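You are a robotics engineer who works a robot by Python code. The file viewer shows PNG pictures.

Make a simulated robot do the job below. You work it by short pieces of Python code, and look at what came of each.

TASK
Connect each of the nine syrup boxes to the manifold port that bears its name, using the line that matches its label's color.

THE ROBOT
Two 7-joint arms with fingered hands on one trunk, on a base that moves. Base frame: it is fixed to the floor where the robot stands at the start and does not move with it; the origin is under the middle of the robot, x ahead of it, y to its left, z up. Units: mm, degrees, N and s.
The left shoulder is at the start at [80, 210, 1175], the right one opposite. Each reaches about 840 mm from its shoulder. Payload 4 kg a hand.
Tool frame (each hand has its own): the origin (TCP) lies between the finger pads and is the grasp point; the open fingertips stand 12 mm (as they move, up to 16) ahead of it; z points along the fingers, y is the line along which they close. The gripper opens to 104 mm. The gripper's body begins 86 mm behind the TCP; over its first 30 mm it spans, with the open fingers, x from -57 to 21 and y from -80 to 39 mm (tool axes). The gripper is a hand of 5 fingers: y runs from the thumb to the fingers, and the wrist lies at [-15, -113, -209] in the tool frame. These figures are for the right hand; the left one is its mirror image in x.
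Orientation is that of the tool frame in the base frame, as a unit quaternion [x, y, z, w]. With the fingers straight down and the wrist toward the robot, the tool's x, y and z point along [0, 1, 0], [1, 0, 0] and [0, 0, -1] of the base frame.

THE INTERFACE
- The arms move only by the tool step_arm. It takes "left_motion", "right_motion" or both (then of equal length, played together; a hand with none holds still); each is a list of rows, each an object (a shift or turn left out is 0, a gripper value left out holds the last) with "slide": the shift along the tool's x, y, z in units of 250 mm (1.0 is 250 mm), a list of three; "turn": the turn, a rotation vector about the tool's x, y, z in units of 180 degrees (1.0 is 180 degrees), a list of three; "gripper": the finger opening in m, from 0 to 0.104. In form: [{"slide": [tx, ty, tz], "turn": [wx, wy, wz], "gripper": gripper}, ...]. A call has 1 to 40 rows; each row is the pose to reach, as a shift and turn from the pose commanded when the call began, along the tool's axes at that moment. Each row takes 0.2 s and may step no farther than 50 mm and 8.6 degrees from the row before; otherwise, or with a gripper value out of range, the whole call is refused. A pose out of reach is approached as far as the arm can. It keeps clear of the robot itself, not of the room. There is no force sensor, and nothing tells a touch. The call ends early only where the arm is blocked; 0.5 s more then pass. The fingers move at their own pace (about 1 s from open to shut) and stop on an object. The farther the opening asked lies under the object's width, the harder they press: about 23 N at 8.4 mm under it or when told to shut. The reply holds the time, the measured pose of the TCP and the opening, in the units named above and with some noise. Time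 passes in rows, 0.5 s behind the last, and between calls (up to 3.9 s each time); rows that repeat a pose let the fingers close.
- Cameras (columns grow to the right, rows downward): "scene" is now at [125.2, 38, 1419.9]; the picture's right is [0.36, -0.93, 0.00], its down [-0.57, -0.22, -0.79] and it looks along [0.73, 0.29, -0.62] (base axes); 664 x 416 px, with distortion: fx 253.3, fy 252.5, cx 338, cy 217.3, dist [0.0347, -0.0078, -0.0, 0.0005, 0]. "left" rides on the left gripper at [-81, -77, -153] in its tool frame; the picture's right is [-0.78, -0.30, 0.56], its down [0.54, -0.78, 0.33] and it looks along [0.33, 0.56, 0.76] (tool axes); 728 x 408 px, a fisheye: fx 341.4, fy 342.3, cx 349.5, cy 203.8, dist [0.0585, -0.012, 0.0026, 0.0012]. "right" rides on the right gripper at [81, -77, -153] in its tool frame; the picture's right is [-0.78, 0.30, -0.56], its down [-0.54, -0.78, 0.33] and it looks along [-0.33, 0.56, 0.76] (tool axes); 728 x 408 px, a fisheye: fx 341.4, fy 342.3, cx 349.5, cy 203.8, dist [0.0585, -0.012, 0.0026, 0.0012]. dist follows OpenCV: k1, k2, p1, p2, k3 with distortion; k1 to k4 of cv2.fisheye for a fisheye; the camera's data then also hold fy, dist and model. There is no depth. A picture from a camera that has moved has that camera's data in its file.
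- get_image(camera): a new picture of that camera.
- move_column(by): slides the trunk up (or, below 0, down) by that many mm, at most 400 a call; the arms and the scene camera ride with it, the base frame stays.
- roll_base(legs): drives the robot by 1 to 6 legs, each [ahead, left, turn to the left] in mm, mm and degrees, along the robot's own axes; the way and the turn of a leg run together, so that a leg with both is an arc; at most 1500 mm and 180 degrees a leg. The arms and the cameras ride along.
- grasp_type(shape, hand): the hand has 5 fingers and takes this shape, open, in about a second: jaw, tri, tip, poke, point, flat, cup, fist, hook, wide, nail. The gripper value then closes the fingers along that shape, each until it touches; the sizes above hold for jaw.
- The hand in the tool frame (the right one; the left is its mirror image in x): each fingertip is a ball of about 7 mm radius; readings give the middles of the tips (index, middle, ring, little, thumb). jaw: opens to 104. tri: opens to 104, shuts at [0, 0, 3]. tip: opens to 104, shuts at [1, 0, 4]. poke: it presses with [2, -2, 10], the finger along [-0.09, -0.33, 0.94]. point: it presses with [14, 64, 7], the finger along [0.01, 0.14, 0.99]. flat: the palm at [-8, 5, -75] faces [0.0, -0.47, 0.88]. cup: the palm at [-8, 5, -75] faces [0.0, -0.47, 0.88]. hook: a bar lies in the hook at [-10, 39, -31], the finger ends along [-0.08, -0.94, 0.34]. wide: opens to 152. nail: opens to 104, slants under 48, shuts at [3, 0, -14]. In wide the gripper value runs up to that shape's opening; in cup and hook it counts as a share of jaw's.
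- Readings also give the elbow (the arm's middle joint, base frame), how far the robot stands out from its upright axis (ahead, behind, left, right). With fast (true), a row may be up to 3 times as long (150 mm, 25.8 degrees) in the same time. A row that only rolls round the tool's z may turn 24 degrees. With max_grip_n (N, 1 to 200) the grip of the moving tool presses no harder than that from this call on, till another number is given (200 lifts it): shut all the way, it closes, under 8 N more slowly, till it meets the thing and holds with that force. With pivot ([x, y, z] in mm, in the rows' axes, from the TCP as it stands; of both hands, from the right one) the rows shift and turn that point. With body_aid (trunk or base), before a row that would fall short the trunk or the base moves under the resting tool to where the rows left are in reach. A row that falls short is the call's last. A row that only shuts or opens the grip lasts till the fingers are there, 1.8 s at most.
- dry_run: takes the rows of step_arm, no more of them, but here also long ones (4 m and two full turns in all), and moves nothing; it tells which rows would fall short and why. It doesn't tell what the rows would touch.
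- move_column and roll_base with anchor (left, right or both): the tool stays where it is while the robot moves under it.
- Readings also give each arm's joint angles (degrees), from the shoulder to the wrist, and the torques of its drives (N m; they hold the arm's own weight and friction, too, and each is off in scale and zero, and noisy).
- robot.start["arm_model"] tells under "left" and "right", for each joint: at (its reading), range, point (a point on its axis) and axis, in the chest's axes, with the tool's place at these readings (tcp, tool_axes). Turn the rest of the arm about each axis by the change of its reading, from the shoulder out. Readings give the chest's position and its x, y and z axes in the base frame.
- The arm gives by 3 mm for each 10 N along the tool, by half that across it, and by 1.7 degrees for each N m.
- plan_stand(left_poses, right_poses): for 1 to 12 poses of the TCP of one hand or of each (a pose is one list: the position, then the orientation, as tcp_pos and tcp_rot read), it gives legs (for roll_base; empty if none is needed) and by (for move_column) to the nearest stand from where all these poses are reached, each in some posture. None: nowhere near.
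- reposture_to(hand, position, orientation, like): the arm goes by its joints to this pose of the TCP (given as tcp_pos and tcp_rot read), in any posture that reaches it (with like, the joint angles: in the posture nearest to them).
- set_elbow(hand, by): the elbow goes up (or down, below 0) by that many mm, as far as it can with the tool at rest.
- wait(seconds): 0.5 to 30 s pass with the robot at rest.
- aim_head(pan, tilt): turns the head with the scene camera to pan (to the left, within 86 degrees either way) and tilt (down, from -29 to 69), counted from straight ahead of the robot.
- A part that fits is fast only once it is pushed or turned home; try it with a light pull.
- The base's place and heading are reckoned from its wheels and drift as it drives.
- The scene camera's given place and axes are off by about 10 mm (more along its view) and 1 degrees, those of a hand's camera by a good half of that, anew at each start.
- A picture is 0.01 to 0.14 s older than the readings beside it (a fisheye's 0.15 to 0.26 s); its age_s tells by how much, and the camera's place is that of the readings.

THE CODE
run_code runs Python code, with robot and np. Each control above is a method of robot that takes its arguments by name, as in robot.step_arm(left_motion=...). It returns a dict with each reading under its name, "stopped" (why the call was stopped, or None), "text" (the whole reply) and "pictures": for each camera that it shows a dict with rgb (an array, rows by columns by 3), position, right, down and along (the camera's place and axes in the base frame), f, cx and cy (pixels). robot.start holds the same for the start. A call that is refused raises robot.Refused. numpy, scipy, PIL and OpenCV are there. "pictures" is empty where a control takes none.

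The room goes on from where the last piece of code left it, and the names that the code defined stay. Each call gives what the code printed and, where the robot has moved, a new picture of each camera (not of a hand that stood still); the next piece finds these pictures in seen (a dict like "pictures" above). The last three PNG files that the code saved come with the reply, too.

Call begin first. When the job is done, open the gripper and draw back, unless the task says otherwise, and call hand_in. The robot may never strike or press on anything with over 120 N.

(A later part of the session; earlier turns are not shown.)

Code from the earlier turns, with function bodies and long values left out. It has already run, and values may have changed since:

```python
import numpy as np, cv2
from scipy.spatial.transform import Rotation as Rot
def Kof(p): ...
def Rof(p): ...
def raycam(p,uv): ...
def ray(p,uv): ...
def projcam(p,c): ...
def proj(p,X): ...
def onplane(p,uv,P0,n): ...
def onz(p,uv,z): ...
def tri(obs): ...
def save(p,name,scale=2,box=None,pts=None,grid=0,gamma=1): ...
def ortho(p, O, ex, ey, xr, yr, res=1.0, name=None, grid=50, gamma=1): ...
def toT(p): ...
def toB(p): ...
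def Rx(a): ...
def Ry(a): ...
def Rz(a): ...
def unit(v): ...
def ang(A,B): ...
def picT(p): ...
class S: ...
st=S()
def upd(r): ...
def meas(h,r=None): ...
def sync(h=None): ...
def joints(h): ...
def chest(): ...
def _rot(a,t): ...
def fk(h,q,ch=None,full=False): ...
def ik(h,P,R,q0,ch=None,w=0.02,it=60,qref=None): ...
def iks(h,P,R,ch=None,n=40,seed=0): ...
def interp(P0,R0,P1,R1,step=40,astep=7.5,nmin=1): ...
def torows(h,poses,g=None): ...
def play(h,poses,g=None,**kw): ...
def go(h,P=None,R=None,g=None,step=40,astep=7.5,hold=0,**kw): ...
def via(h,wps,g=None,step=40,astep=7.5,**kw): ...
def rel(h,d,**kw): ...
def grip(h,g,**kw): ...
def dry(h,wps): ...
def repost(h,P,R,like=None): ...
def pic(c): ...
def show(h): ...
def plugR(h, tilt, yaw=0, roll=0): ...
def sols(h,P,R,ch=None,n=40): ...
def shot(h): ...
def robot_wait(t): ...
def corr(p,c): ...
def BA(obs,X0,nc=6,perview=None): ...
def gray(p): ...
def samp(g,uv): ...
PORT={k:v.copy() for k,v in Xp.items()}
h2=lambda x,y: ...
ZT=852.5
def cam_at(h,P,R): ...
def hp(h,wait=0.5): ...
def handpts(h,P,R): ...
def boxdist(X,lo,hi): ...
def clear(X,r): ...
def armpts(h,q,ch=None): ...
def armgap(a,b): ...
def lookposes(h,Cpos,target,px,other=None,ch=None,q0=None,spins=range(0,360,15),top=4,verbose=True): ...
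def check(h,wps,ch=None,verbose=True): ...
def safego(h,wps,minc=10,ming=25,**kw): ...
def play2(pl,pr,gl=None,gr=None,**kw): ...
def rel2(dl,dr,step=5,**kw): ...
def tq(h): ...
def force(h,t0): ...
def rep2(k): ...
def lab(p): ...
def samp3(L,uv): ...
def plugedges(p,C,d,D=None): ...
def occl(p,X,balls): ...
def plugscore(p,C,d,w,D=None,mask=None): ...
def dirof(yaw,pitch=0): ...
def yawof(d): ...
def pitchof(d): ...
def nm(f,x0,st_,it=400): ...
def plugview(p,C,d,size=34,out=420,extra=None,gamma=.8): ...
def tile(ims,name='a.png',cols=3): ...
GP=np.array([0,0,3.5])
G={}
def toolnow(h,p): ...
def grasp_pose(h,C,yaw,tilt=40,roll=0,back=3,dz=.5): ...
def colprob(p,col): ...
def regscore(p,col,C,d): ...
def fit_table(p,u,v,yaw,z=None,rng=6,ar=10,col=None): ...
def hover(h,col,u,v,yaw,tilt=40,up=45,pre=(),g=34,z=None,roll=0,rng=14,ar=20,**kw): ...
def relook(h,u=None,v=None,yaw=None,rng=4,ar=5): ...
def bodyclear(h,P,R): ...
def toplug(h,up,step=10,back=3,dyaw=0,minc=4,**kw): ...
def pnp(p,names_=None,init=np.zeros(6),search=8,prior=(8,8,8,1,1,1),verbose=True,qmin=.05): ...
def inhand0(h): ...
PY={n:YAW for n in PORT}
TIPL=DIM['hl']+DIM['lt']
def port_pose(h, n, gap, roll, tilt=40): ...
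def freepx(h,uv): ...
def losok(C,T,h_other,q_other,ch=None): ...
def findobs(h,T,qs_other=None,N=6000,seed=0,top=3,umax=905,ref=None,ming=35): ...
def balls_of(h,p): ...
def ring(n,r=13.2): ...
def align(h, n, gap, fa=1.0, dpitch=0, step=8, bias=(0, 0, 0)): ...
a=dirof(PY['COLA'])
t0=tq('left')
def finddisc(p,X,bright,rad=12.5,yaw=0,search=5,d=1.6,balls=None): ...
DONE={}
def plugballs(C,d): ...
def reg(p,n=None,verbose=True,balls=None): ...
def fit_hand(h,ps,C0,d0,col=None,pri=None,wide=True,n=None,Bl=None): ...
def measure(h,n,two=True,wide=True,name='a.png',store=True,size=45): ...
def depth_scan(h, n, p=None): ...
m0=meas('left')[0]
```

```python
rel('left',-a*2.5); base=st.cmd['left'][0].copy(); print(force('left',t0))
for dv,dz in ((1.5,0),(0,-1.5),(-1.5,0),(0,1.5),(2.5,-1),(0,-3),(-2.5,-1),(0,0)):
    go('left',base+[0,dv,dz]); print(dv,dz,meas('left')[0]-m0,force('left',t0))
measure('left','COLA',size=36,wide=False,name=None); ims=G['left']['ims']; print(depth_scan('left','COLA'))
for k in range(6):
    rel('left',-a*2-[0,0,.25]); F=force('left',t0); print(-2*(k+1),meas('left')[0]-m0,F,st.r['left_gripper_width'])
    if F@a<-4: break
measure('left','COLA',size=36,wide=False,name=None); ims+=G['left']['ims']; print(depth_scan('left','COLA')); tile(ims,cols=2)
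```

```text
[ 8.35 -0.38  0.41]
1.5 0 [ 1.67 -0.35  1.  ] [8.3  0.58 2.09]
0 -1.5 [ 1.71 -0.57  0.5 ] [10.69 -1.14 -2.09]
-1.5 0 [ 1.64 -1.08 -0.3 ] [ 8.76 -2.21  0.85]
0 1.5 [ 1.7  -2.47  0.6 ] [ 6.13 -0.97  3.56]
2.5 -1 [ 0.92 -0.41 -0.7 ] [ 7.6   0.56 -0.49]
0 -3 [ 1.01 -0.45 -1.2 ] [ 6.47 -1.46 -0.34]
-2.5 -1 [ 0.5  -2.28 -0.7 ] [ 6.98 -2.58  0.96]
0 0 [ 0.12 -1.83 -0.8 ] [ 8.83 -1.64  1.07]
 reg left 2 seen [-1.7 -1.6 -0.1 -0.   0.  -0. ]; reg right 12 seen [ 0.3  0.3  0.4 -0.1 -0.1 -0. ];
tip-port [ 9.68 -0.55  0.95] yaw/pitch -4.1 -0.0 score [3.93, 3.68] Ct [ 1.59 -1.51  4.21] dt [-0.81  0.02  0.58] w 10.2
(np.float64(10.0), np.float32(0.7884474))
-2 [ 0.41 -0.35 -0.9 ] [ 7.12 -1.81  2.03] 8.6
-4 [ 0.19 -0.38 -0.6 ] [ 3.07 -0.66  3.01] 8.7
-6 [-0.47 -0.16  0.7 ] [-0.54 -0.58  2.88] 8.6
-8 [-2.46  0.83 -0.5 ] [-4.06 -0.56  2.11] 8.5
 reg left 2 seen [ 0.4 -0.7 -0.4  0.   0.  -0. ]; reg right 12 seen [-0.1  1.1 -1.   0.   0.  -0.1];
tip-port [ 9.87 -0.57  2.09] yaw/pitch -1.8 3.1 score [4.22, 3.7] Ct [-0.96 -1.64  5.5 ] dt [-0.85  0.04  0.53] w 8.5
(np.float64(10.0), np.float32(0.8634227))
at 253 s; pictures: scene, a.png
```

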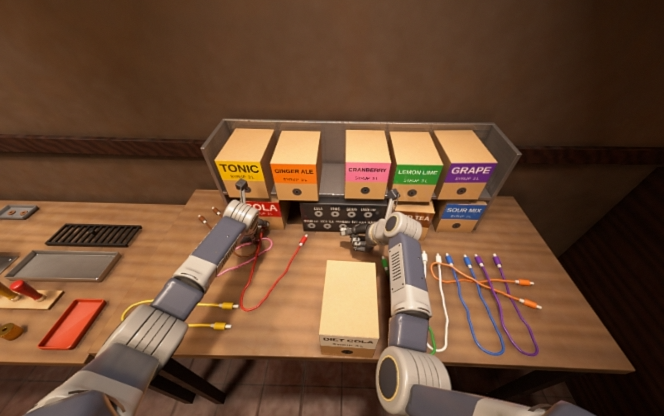

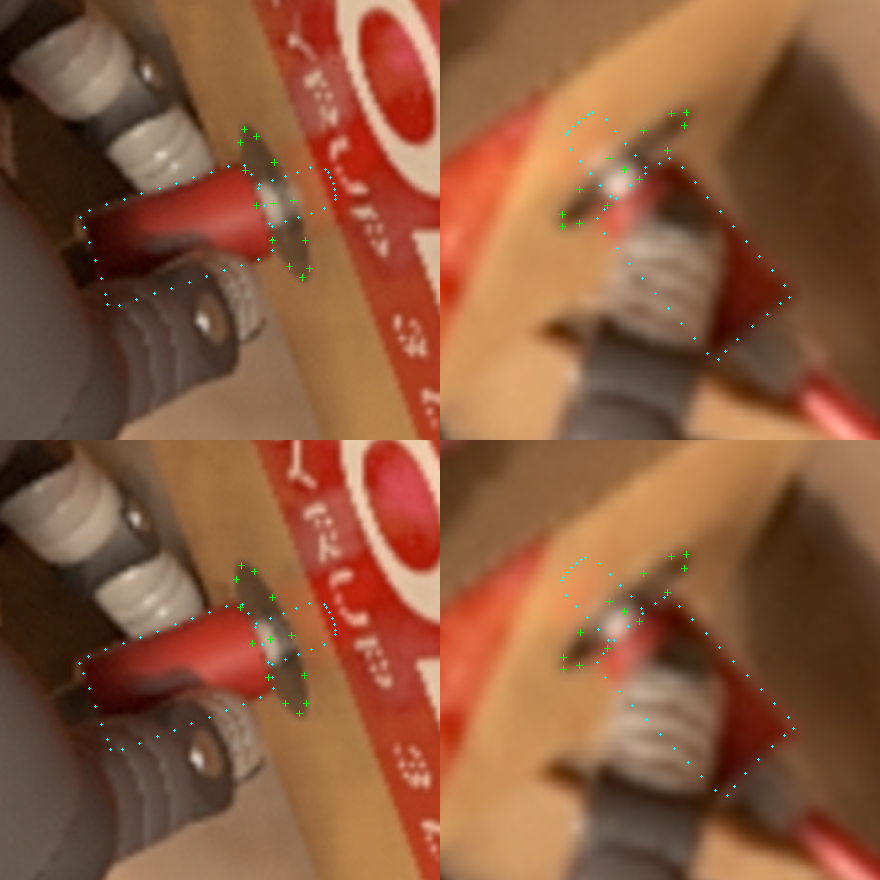

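```python
rel('left',a*2+[0,0,-1.5]); print(force('left',t0))
grip('left',28); grip('left',28); print(force('left',t0),st.r['left_fingertips'])
rel('left',-a*7); measure('left','COLA',size=36,wide=True,name=None); ims=G['left']['ims']; print(depth_scan('left','COLA'))
t0=tq('left')
grip('left',0,max_grip_n=16); print(st.r['left_gripper_width'],force('left',t0))
def wig(h,a,adv,rad,n=8,turns=1):
    P,R=st.cmd[h]; ev=np.cross([0,0,1],a); ez=np.array([0,0,1.]); N=n*turns
    ps=[(P+a*adv*(k+1)/N+rad*(np.cos(2*np.pi*k/n)*ev+np.sin(2*np.pi*k/n)*ez),R) for k in range(N)]+[(P+a*adv,R)]
    return play(h,ps)
m0=meas('left')[0]
for k in range(5):
    wig('left',a,3 if k<3 else 1.5,2); F=force('left',t0); print(k,meas('left')[0]-m0,F,st.r['left_gripper_width'])
    if F@a>11: break
measure('left','COLA',size=36,wide=False,name=None); ims+=G['left']['ims']; print(depth_scan('left','COLA')); tile(ims,cols=2)
```

```text
[-1.68 -0.5   0.19]
[0.17 0.01 0.39] [[-0.9, 21.1, 5.0], [9.1, -4.3, -47.6], [24.5, -6.8, -56.7], [37.5, -7.5, -61.8], [-0.4, -21.0, 3.3]]
 reg left 2 seen [-0.6 -2.1 -2.5 -0.1  0.  -0. ]; reg right 11 TARGET NOT SEEN [-0.1  0.7 -1.  -0.  -0.  -0.1];
tip-port [ 7.81 -0.19  1.92] yaw/pitch -1.2 4.4 score [4.69, 3.85] Ct [-5.27 -1.73  9.46] dt [-0.86  0.04  0.51] w 27.0
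(np.float64(7.5), np.float32(0.9046408))
9.6 [-1.79 -0.01  1.56]
0 [-0.   -0.63 -0.9 ] [ 3.45 -1.71  2.11] 8.8
1 [ 0.8   1.74 -0.7 ] [10.67 -0.97  1.22] 8.7
2 [ 6.26 -0.21  0.1 ] [ 7.12 -0.31  1.38] 8.2
3 [ 6.73 -0.37 -0.2 ] [ 7.96 -0.95  0.26] 8.2
4 [ 6.45  0.68 -1.2 ] [10.01 -1.09 -0.62] 8.2
 reg left 2 seen [-1.3 -1.8 -0.5 -0.  -0.  -0. ]; reg right 12 seen [ 0.1  1.2 -0.2  0.1  0.2 -0.1];
tip-port [13.84 -4.28  1.73] yaw/pitch -11.6 6.6 score [3.97, 3.63] Ct [-3.98 -0.48  9.03] dt [-0.83 -0.14  0.53] w 8.2
(np.float64(15.0), np.float32(0.8686037))
at 275 s; pictures: scene, a.png
```

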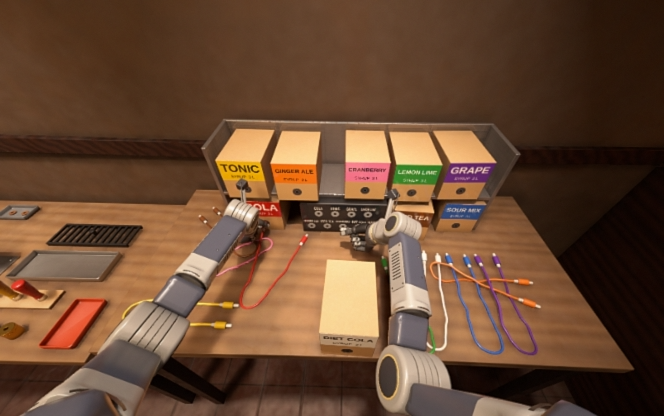

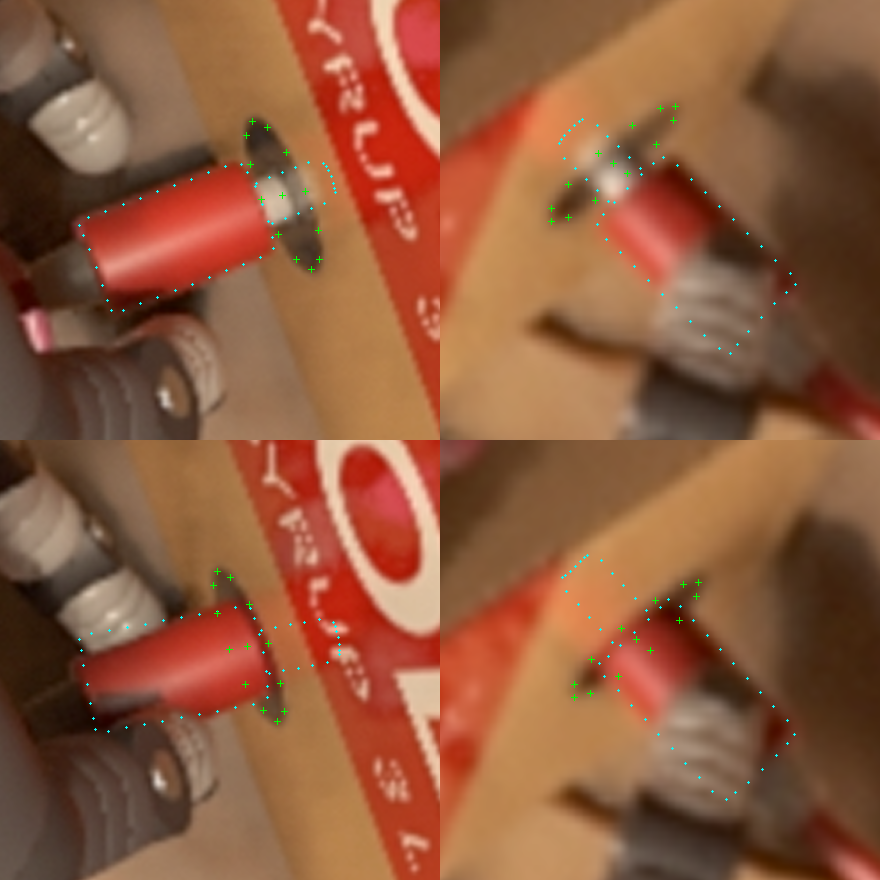

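```python
for k in range(6):
    rel('left',-a*2.5); F=force('left',t0); print(-2.5*(k+1),meas('left')[0]-m0,F,st.r['left_gripper_width'])
    if F@a<-4: break
rel('left',a*3)
grip('left',30); grip('left',30)
rel('left',-a*12+[0,0,8],step=6)
G['left']['Ct']=st.cmd['left'][1].T@(PORT['COLA']-a*14-meas('left')[0]); G['left']['dt']=st.cmd['left'][1].T@a
measure('left','COLA',size=36,wide=False); print(depth_scan('left','COLA'))
```

```text
-2.5 [6.29 0.2  0.4 ] [ 8.69 -0.24  0.04] 9.2
-5.0 [ 6.2  -1.03 -1.4 ] [5.1  0.46 0.31] 9.2
-7.5 [ 4.08 -0.11 -1.3 ] [0.71 0.   0.78] 9.2
-10.0 [ 3.98 -1.34 -0.7 ] [-4.36 -0.29  1.56] 7.7
 reg left 2 seen [-0.7 -1.  -0.2 -0.   0.  -0. ]; reg right 12 seen [-0.8  1.9  0.1  0.   0.2 -0. ];
tip-port [12.92 -0.32 -0.6 ] yaw/pitch -1.2 -0.6 score [4.78, 4.4] Ct [-11.52   2.14  20.43] dt [-0.82  0.08  0.57] w 30.0
(np.float64(15.0), np.float32(0.87413615))
at 285 s; pictures: scene, left, a.png
```

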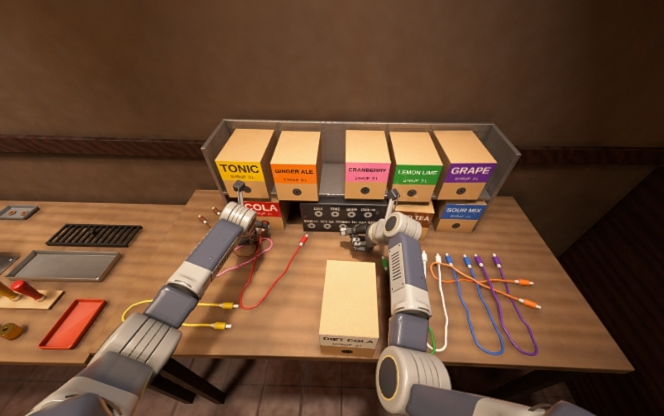

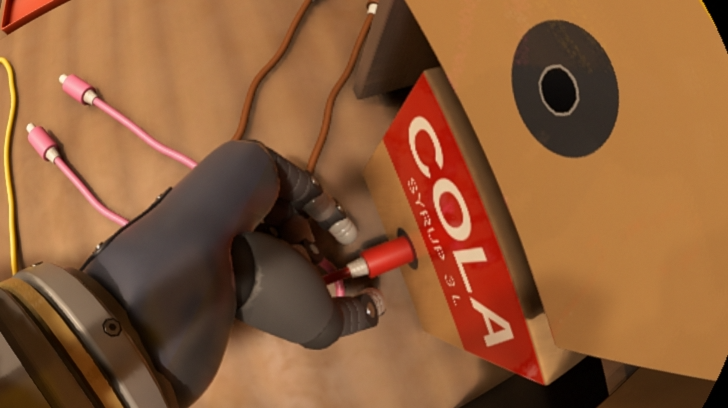

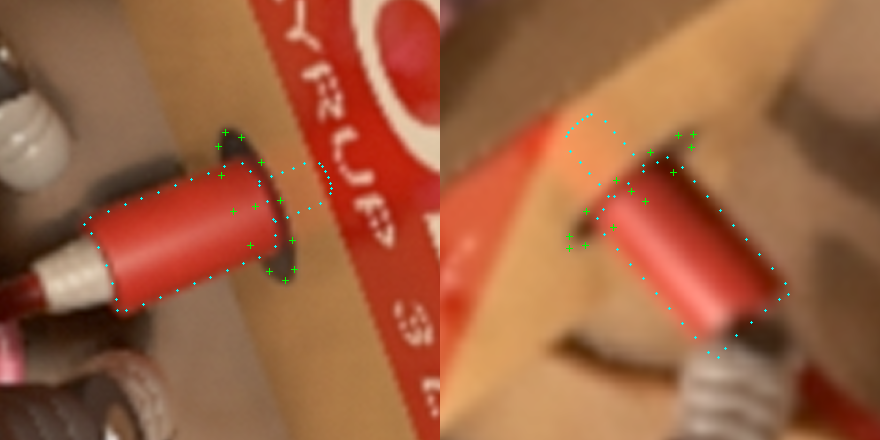

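```python
DONE['COLA']='red'
rel('left',[-25,0,45],step=15)
safego('left',[([800,420,1000],plugR('left',40,0,-15))])
safego('right',[(st.cmd['right'][0]+[-30,-20,90],None),([780,-200,1030],plugR('right',50,20,20))])
pl_=hp('left'); ortho(pl_,[0,0,ZT+5],[0,1,0],[1,0,0],(700,140),(1120,600),0.55,'b.png',50,gamma=.8)
for yw,u,v in ((40,905,452),(0,900,362),(-90,862,397),(40,1035,588),(-55,800,562)):
    for tl in (0,25,40):
        print(yw,u,v,tl,bodyclear('left',*grasp_pose('left',np.array([u,v,ZT+8]),yw,tl)))
```

```text
left clear (34, 'rack', 0) gap 224 ikerr 0.0 marg 26 q [ 54.  31. -62. 102.  -4. -89. 119.] OK
right clear (32, 'diet', 10) gap 289 ikerr 0.0 marg 28 q [-18.  17.  41. 112.  -1. -79.  68.] OK
40 905 452 0 ((np.float64(-33.11782355274397), 'rack', 2), np.float64(302.9955815924368))
40 905 452 25 ((np.float64(-24.0), 'rack', 6), np.float64(78.45169687041738))
40 905 452 40 ((np.float64(1.915797938225296), 'rack', 6), np.float64(32.210706673929714))
0 900 362 0 ((np.float64(-24.0), 'rack', 6), np.float64(0.29921874073418936))
0 900 362 25 ((np.float64(29.691442029093196), 'rack', 6), np.float64(0.046230358816725256))
0 900 362 40 ((np.float64(24.99637117233658), 'table', 0), np.float64(0.003274985869048711))
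-90 862 397 0 ((np.float64(34.03252186838358), 'table', 0), np.float64(0.054170173134457))
-90 862 397 25 ((np.float64(30.519742885017195), 'table', 0), np.float64(0.21291095689315578))
-90 862 397 40 ((np.float64(24.995049752226123), 'table', 0), np.float64(0.018212519592086182))
40 1035 588 0 ((np.float64(67.30198479112369), 'rack', 2), np.float64(500.8053449636163))
40 1035 588 25 ((np.float64(-40.0), 'rack', 2), np.float64(337.3973501498707))
40 1035 588 40 ((np.float64(-45.0), 'rack', 3), np.float64(153.53288331854137))
-55 800 562 0 ((np.float64(34.022746932318796), 'table', 0), np.float64(0.10298377721664073))
-55 800 562 25 ((np.float64(30.435448989874658), 'table', 0), np.float64(0.06452343076305671))
-55 800 562 40 ((np.float64(25.077625810390714), 'table', 0), np.float64(0.19746064796271715))
at 293 s; pictures: scene, right, left, b.png
```

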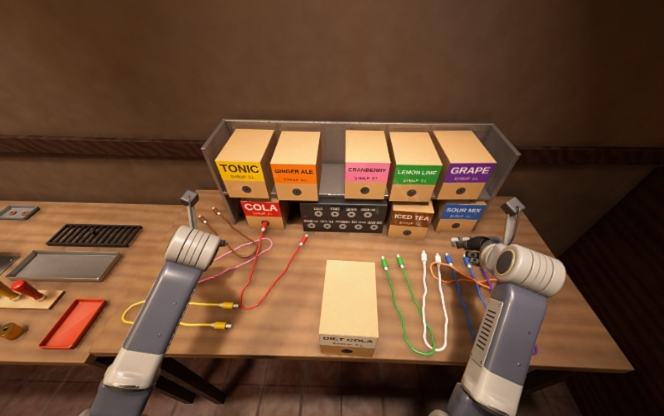

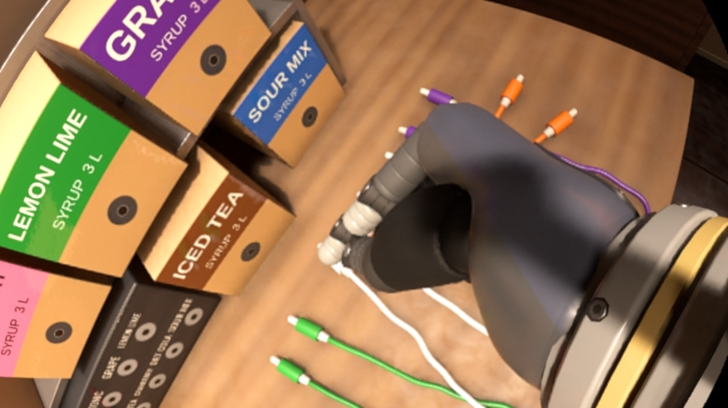

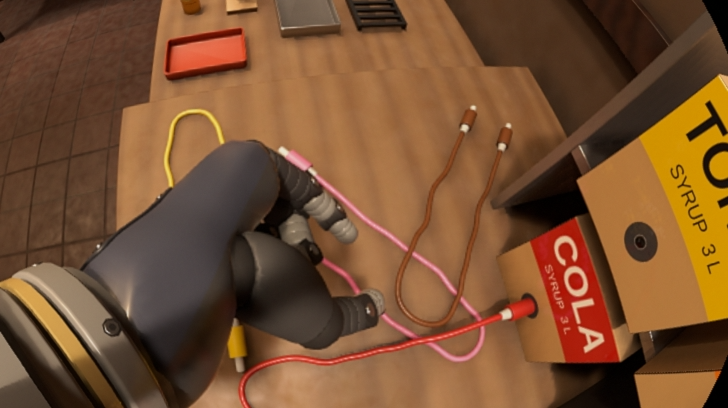

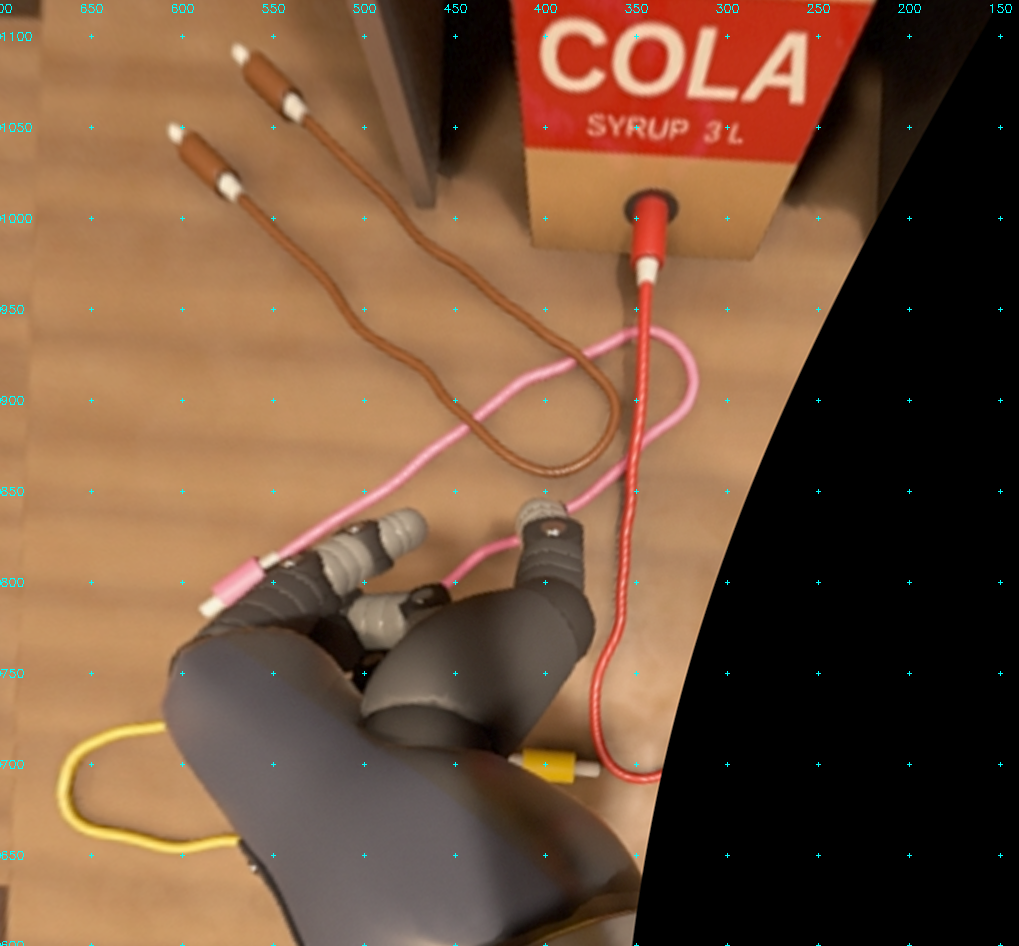

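```python
R=plugR('left',20,-108,0); Cc=np.array([864,409,ZT+6.])
P=Cc-R@GP
safego('left',[([820,430,980],plugR('left',30,-60,0)),(P+[0,0,30],R)],g=18)
go('left',P+[0,0,12],step=8); p=hp('left'); print(p['T'][0]-st.cmd['left'][0],meas('left')[0]-st.cmd['left'][0])
ft=p['T'][0]+p['ft'][[0,4]]@p['T'][1].T; print(ft)
ortho(p,[0,0,ZT+5],[0,1,0],[1,0,0],(470,350),(920,800),0.2,'b.png',10,gamma=.8)
```

```text
left clear (28, 'table', 0) gap 352 ikerr 0.0 marg 30 q [ 48.  58. -70.  42.  92. -56. -34.] OK
[-2.22  2.07  0.87] [-3.77  0.41 -0.19]
[[877.11 406.18 870.77]
 [845.59 416.6  870.9 ]]
at 301 s; pictures: scene, left, b.png
```

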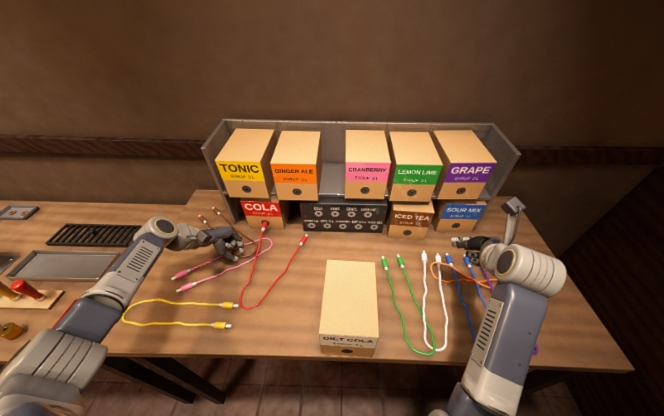

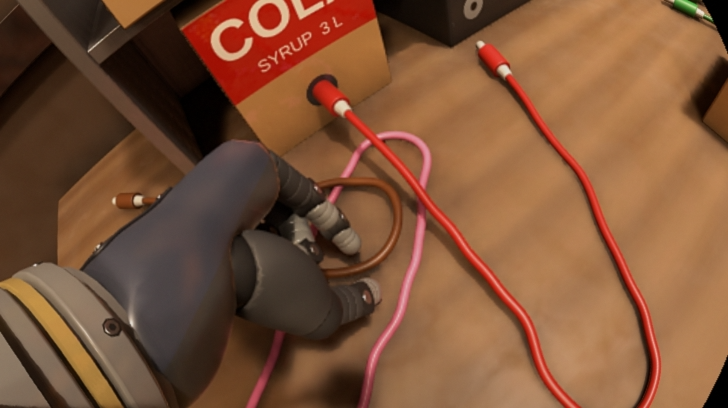

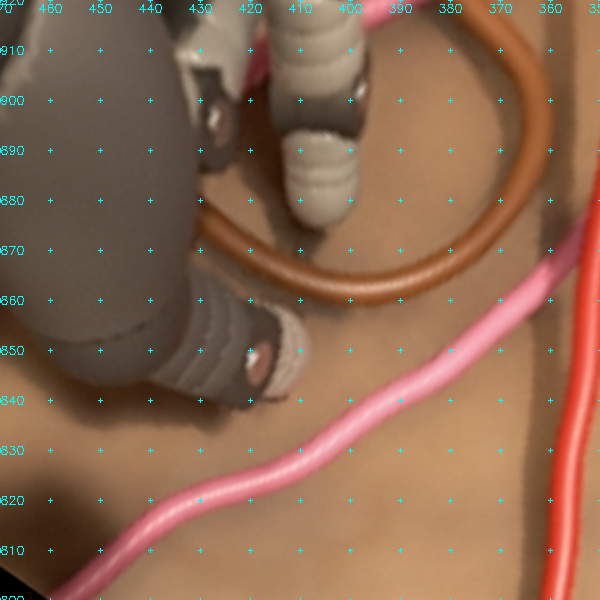

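```python
t0=tq('left')
rel('left',[2.5,0,-12],step=4); print(force('left',t0),meas('left')[0])
for k in range(3):
    if force('left',t0)[2]<-1.5: break
    rel('left',[0,0,-1]); print(force('left',t0),meas('left')[0])
print(grip('left',0,max_grip_n=6),st.r['left_fingertips'])
rel('left',[0,0,25],step=6); print(st.r['left_gripper_width'],st.r['left_fingertips'])
```

```text
[ 1.   -0.4  -5.22] [865.31 411.39 862.9 ]
3.7 [[-0.5, 8.1, 5.3], [9.7, -4.4, -47.9], [25.1, -7.3, -55.6], [36.4, -7.7, -62.2], [-0.3, -14.2, 3.4]]
0.1 [[-1.1, 7.1, 4.5], [8.4, -3.7, -52.8], [25.1, -6.9, -60.2], [36.0, -6.5, -65.3], [-0.7, -9.9, 3.9]]
at 307 s; pictures: scene, left
```

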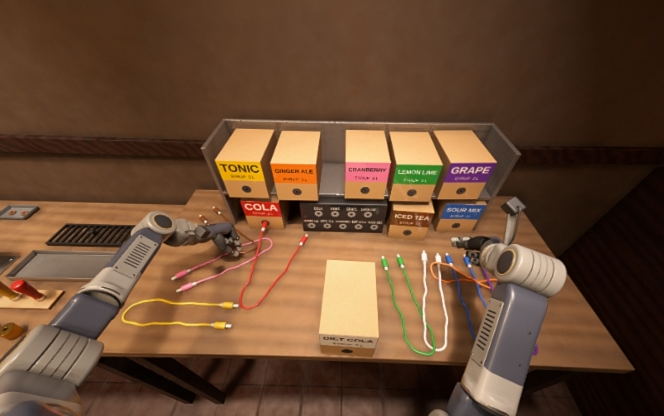

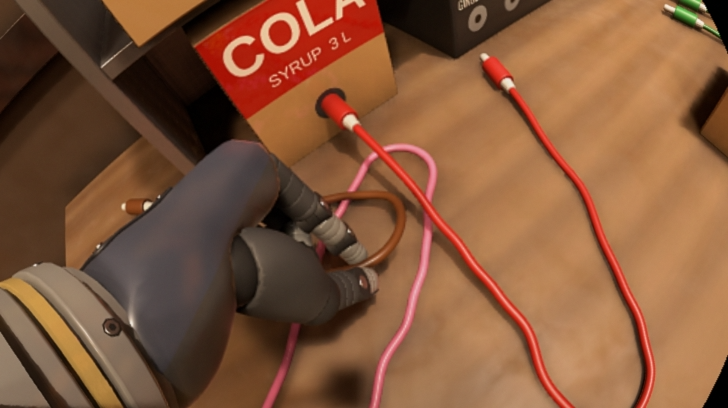

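```python
R2=plugR('left',20,-125,0)
safego('left',[([780,420,890],None),([625,470,890],R2)],step=15,minc=5)
go('left',[625,470,872],step=6); grip('left',25); grip('left',25)
rel('left',[0,0,60],step=15)
safego('left',[([700,450,1000],plugR('left',40,-30,-10))])
pl_=hp('left'); ortho(pl_,[0,0,ZT+5],[0,1,0],[1,0,0],(720,200),(1020,560),0.55,'b.png',50,gamma=.8)
```

```text
left clear (23, 'table', 0) gap 382 ikerr 0.0 marg 12 q [ 95.  48. -84.  77.  89. -79. -52.] OK
left clear (72, 'table', 0) gap 301 ikerr 4.6 marg 1 q [ 99.   9. -68. 118.  19. -77.  52.] OK
at 322 s; pictures: scene, left, b.png
```

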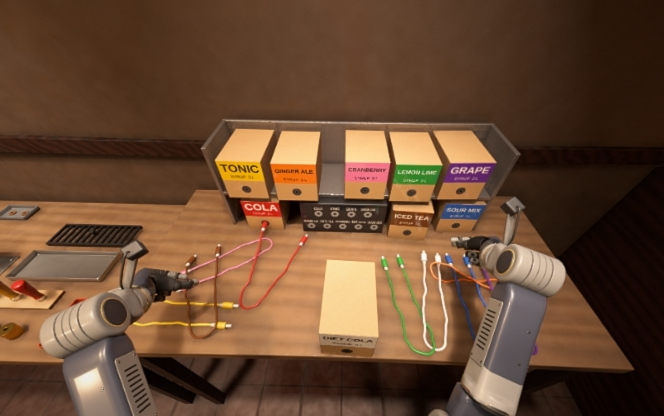

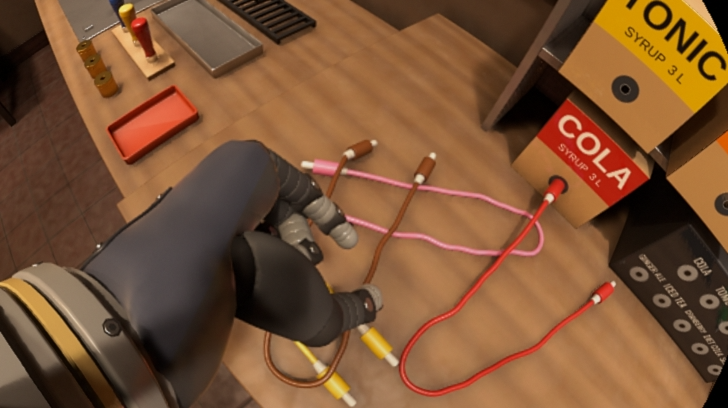

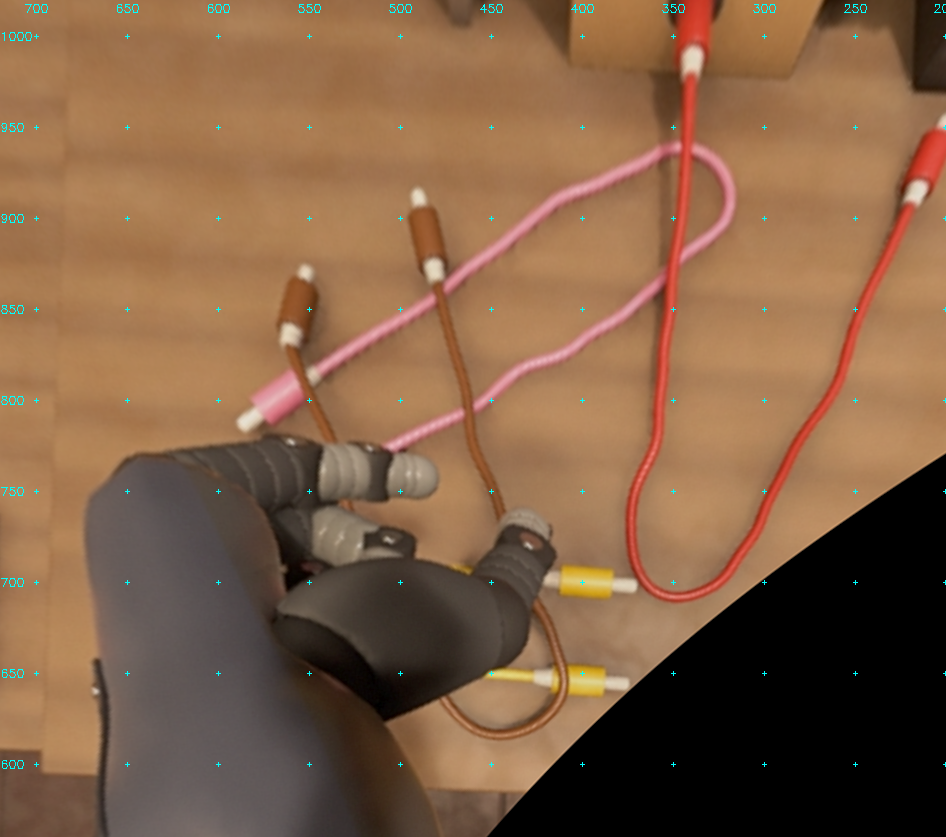

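```python
lib14=r'''
def tipgap(h):
    f=np.array(st.r[h+'_fingertips']); return np.linalg.norm(f[0]-f[4])
def pick(h,dyaw=0,back=5,lift=30,dz=-1.5,force2=13,minc=4,smin=(3.6,1.0),op=None):
    g=G[h]
    def good():
        if g['s'][0]<smin[0] or g['s'][1]<smin[1]: raise RuntimeError('poor fit %s'%(g['s'],))
    good(); toplug(h,16,dyaw=dyaw,back=back,minc=minc,g=op); i1=relook(h); good(); t0=tq(h)
    toplug(h,dz,step=5,dyaw=dyaw,back=back,minc=minc); F=force(h,t0)
    if F[2]<-4: rel(h,[0,0,min(2.5,-F[2]/4)])
    i2=relook(h,rng=2); Ct,dt=inhand0(h); up=g['T'][1].T@[0,0,1.]; high=(GP-Ct)@up
    print('F',F,'tips above axis',round(high,1),'Ct',Ct)
    if high>1.2 and F[2]>-2.5: rel(h,[0,0,-min(2,high)]); g['Ct']=Ct+up*min(2,high)
    grip(h,0,max_grip_n=7); a_=tipgap(h)
    rel(h,[0,0,6],step=3); grip(h,0,max_grip_n=force2); b_=tipgap(h)
    rel(h,[0,0,lift-6],step=8); print('tip gaps',round(a_,1),round(b_,1),round(tipgap(h),1))
    f=np.array(st.r[h+'_fingertips']); g['Ct'][1]=(f[0,1]+f[4,1])/2
    p=hp(h); P,R=p['T']; C0=P+R@g['Ct']; d0=R@g['dt']; ry=unit(C0-p['position'])
    C,d,s_=fit_hand(h,[p],C0,d0,g['col'],lambda C,d:(((C-C0)@ry)/1.0)**2*.3+(np.degrees((d-d0)@ry)/8)**2*.1)
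    g['Ct'],g['dt']=R.T@(C-P),R.T@d; print('in hand',g['Ct'],g['dt'],'pitch',round(pitchof(d),1),s_)
    tile([i2,plugview(p,C,d)])
    return tipgap(h)>21
'''
exec(lib14)
im=hover('left','brown',890,486,8,pre=[([820,470,960],plugR('left',40,0,0))],tilt=38); tile([im])
g=G['left']
for dy in (0,-5,-10): print(dy,bodyclear('left',*grasp_pose('left',g['C'],g['yaw']+dy,38)))
```

```text
left clear (45, 'table', 5) gap 291 ikerr 0.1 marg 26 q [ 33.  37. -53.  66. -21. -77. 131.] OK
plug [884.18 482.72 860.5 ] 12.6 score [3.71 1.02] tool-cmd [-1.   -1.05  0.18] [-1.13  0.02  0.44]
0 ((np.float64(25.913495050629308), 'table', 0), np.float64(0.10015783338165268))
-5 ((np.float64(25.905901295998433), 'table', 0), np.float64(0.08055406665055842))
-10 ((np.float64(25.935242642160688), 'table', 0), np.float64(0.10337835237199572))
at 327 s; pictures: scene, left, a.png
```

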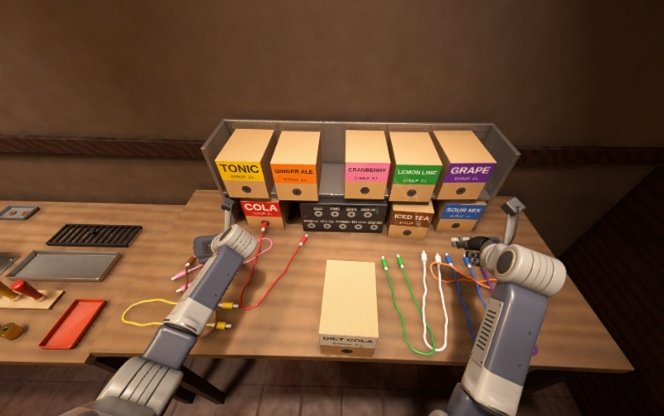

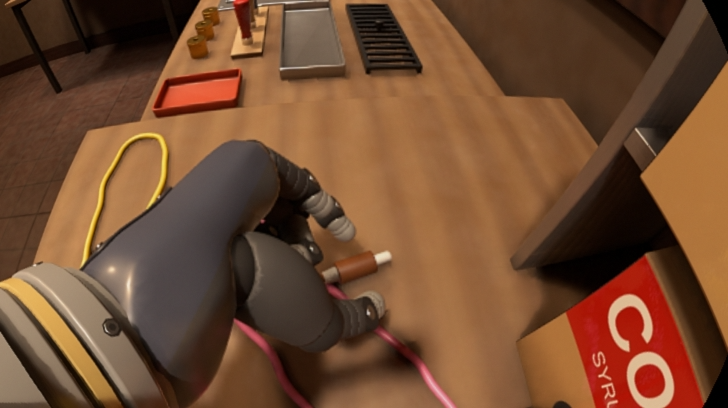

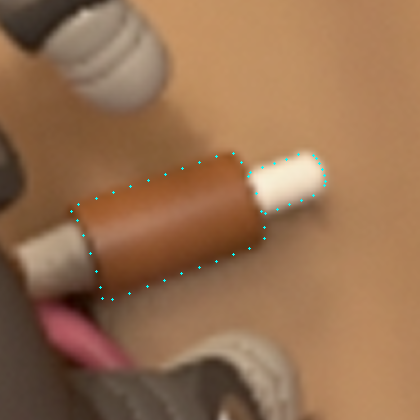

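```python
ok=pick('left',back=3.5,op=25,smin=(3.3,.85)); print(ok)
```

```text
plug [885.33 483.11 860.5 ] 12.0 score [3.67 0.83] tool-cmd [0.6  0.35 0.07] [ 0.14  0.15 -1.98]
Traceback (most recent call last):
  File "code56", line 2, in <module>
    ok=pick('left',back=3.5,op=25,smin=(3.3,.85)); print(ok)
RuntimeError: poor fit (np.float64(3.667506416317476), np.float32(0.82866263))
at 332 s; pictures: scene, left
```

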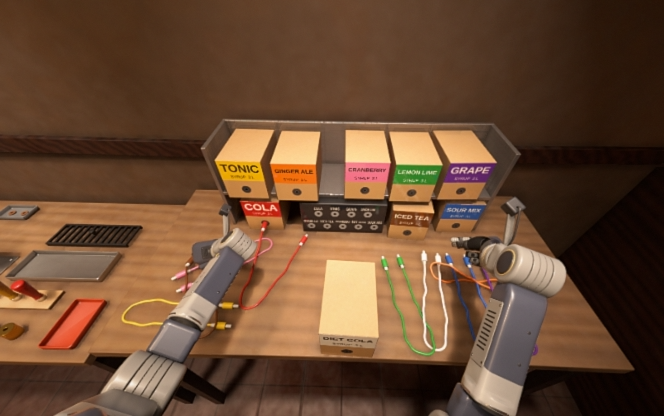

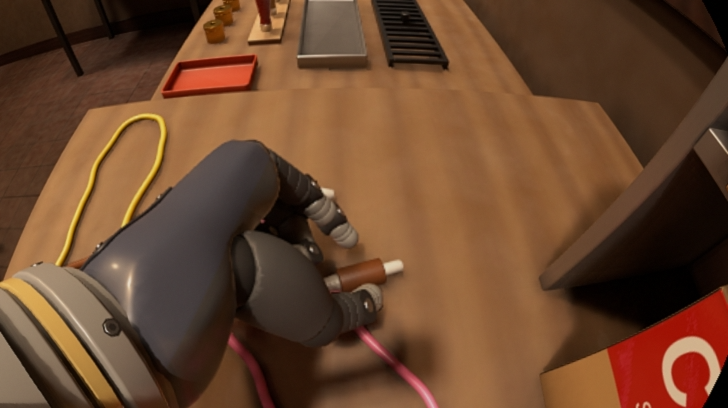

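```python
ok=pick('left',back=3.5,op=25,smin=(3.3,.6)); print(ok)
```

```text
plug [884.07 483.39 860.5 ] 11.4 score [3.81 0.9 ] tool-cmd [-0.77  0.26  0.11] [0.58 0.69 0.02]
plug [883.55 483.83 860.5 ] 11.7 score [3.78 1.01] tool-cmd [-2.04  1.05  1.05] [-0.28 -0.11 -1.15]
F [-0.17 -0.9  -1.71] tips above axis -0.1 Ct [-3.31 -0.48  6.03]
tip gaps 27.7 25.8 26.2
in hand [-3.44 -1.03  6.63] [-0.8  -0.03  0.6 ] pitch 1.0 [4.02]
True
at 344 s; pictures: scene, left, a.png
```

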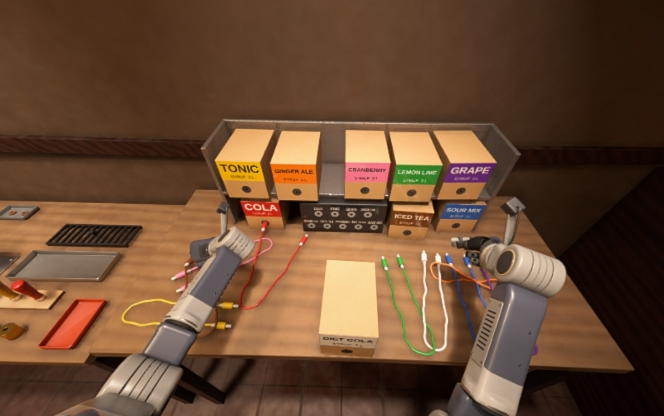

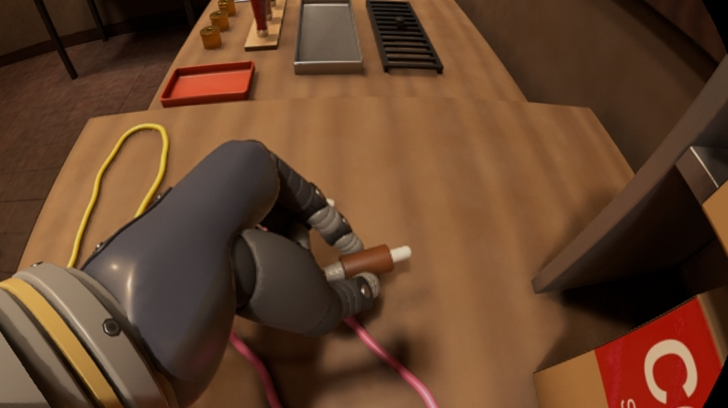

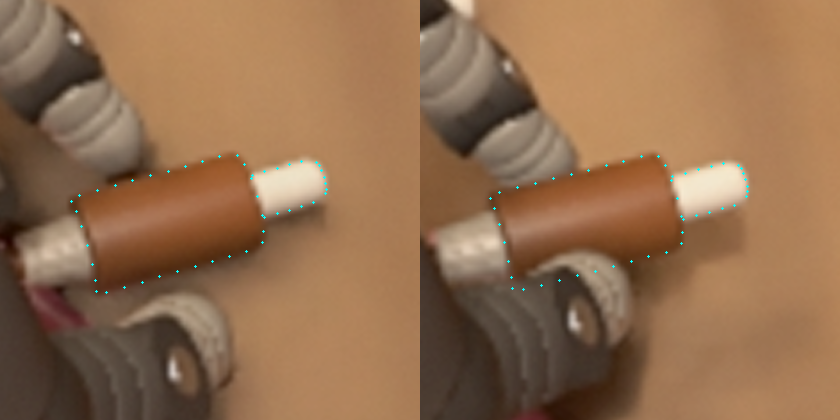

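```python
P,R=port_pose('left','mICED',35,-35); print(P)
safego('left',[([870,470,925],None),([870,330,935],plugR('left',40,-20,-25)),([880,170,925],plugR('left',40,-15,-35)),(P+[-8,0,12],R),(P,R)],minc=3,step=18,astep=5); show('left'); print(tipgap('left'))
Pf,Rf=port_pose('left','mICED',-14,-35); qf,e=ik('left',Pf,Rf,joints('left')); print(qf,e,bodyclear('left',Pf,Rf))
out=findobs('right',PORT['mICED']+[-20,0,0],[joints('left'),qf],N=12000)
```

```text
[899.99 136.87 886.3 ]
left clear (6, 'diet', 11) gap 241 ikerr 0.0 marg 20 q [  0.  44. -46.  56.   6. -72. 152.] OK
left P [898.71 137.53 884.9 ] cmdErr [-1.28  0.66 -1.4 ] aErr [-0.14  0.18  0.19] w 8.8 q [  0.2  42.9 -44.9  57.1   5.6 -72.7 151.7] elb [ 526.81  321.04 1063.  ]
27.82588722754407
[ -5.46  52.73 -42.49  38.57  10.31 -64.4  148.71] 0.21229463048317138 ((np.float64(11.244024023615907), 'rack', 6), np.float64(0.21229463048317138))
428 P [880.  44. 923.] cam [ 885.  -61. 1071.] q [-18.  42.  39.  54.  17. -77.  52.] 34 table 45
431 P [874. -17. 932.] cam [ 867. -155. 1050.] q [-14.  39.  47.  58.  24. -82.  59.] 34 table 109
432 P [862.   7. 916.] cam [ 861.  -90. 1070.] q [-20.  36.  39.  66.  13. -79.  65.] 29 table 80
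at 352 s; pictures: scene, left
```

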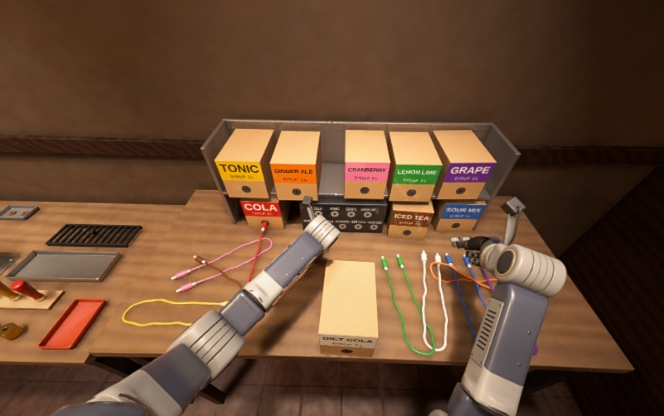

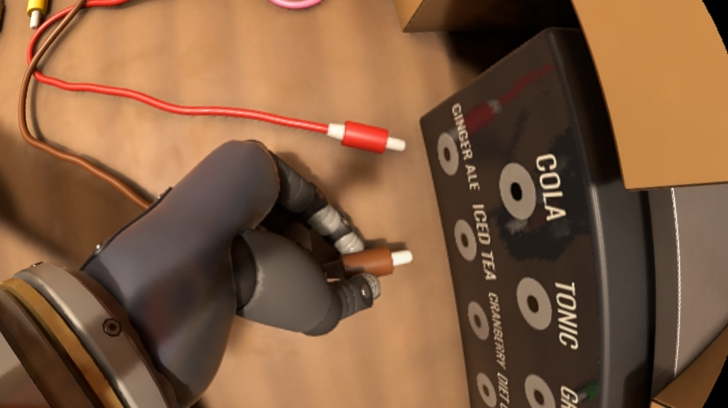

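```python
o=out[1]; OBS_R=(o[1],o[2])
safego('right',[(o[1]+[-30,-40,70],o[2]),(o[1],o[2])],g=0)
def approach(h,n,dpitch=0):
    measure(h,n,name=None); g=G[h]; ims=list(g['ims'])
    if min(g['s2'])<3.0: tile(ims); raise RuntimeError('poor fit')
    P,R=g['cmd']; dR=Rot.align_vectors([dirof(PY[n],dpitch)],[g['dw']])[0].as_matrix()
    Pf=PORT[n]-dirof(PY[n])*(TIPL-18)-dR@R@g['Ct']; c=bodyclear(h,Pf,dR@R); print('final clearance',c)
    if c[0][0]<-3 or c[1]>1: tile(ims); raise RuntimeError('clearance')
    align(h,n,6,dpitch=dpitch); measure(h,n,name=None,wide=False)
    align(h,n,2.5,fa=0); measure(h,n,name=None,wide=False,size=36); tile(ims+g['ims'],cols=2)
approach('left','mICED')
```

```text
right clear (34, 'table', 2) gap 109 ikerr 0.0 marg 18 q [-13.  38.  45.  58.  25. -81.  59.] OK
 reg left 7 seen [-0.2 -0.8  0.3  0.  -0.  -0.1]; reg right 12 seen [-0.6  1.  -0.1  0.   0.1 -0.1];
tip-port [-37.75  -4.58  -1.72] yaw/pitch -9.7 2.4 score [4.25, 4.16] Ct [-2.59 -1.3   7.71] dt [-0.74 -0.2   0.64] w 9.7
final clearance ((np.float64(4.31634945668759), 'rack', 6), np.float64(0.018776115547712063))
 reg left 5 seen [ 0.1 -0.   0.5  0.   0.  -0. ]; reg right 12 seen [-0.4  0.8 -0.1 -0.1  0.1 -0.1];
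tip-port [-3.15 -0.1  -0.09] yaw/pitch -0.4 -0.1 score [3.94, 4.05] Ct [-2.77 -1.52  7.51] dt [-0.74 -0.2   0.64] w 9.7
 reg left 5 seen [-0.9 -1.3  0.6  0.1  0.  -0.1]; reg right 12 seen [-0.5  0.9 -0.1 -0.   0.1 -0.1];
tip-port [-3.61  0.11  0.87] yaw/pitch -0.4 -0.3 score [4.02, 3.98] Ct [-2.64 -1.45  7.56] dt [-0.74 -0.2   0.64] w 9.7
at 371 s; pictures: scene, right, left, a.png
```

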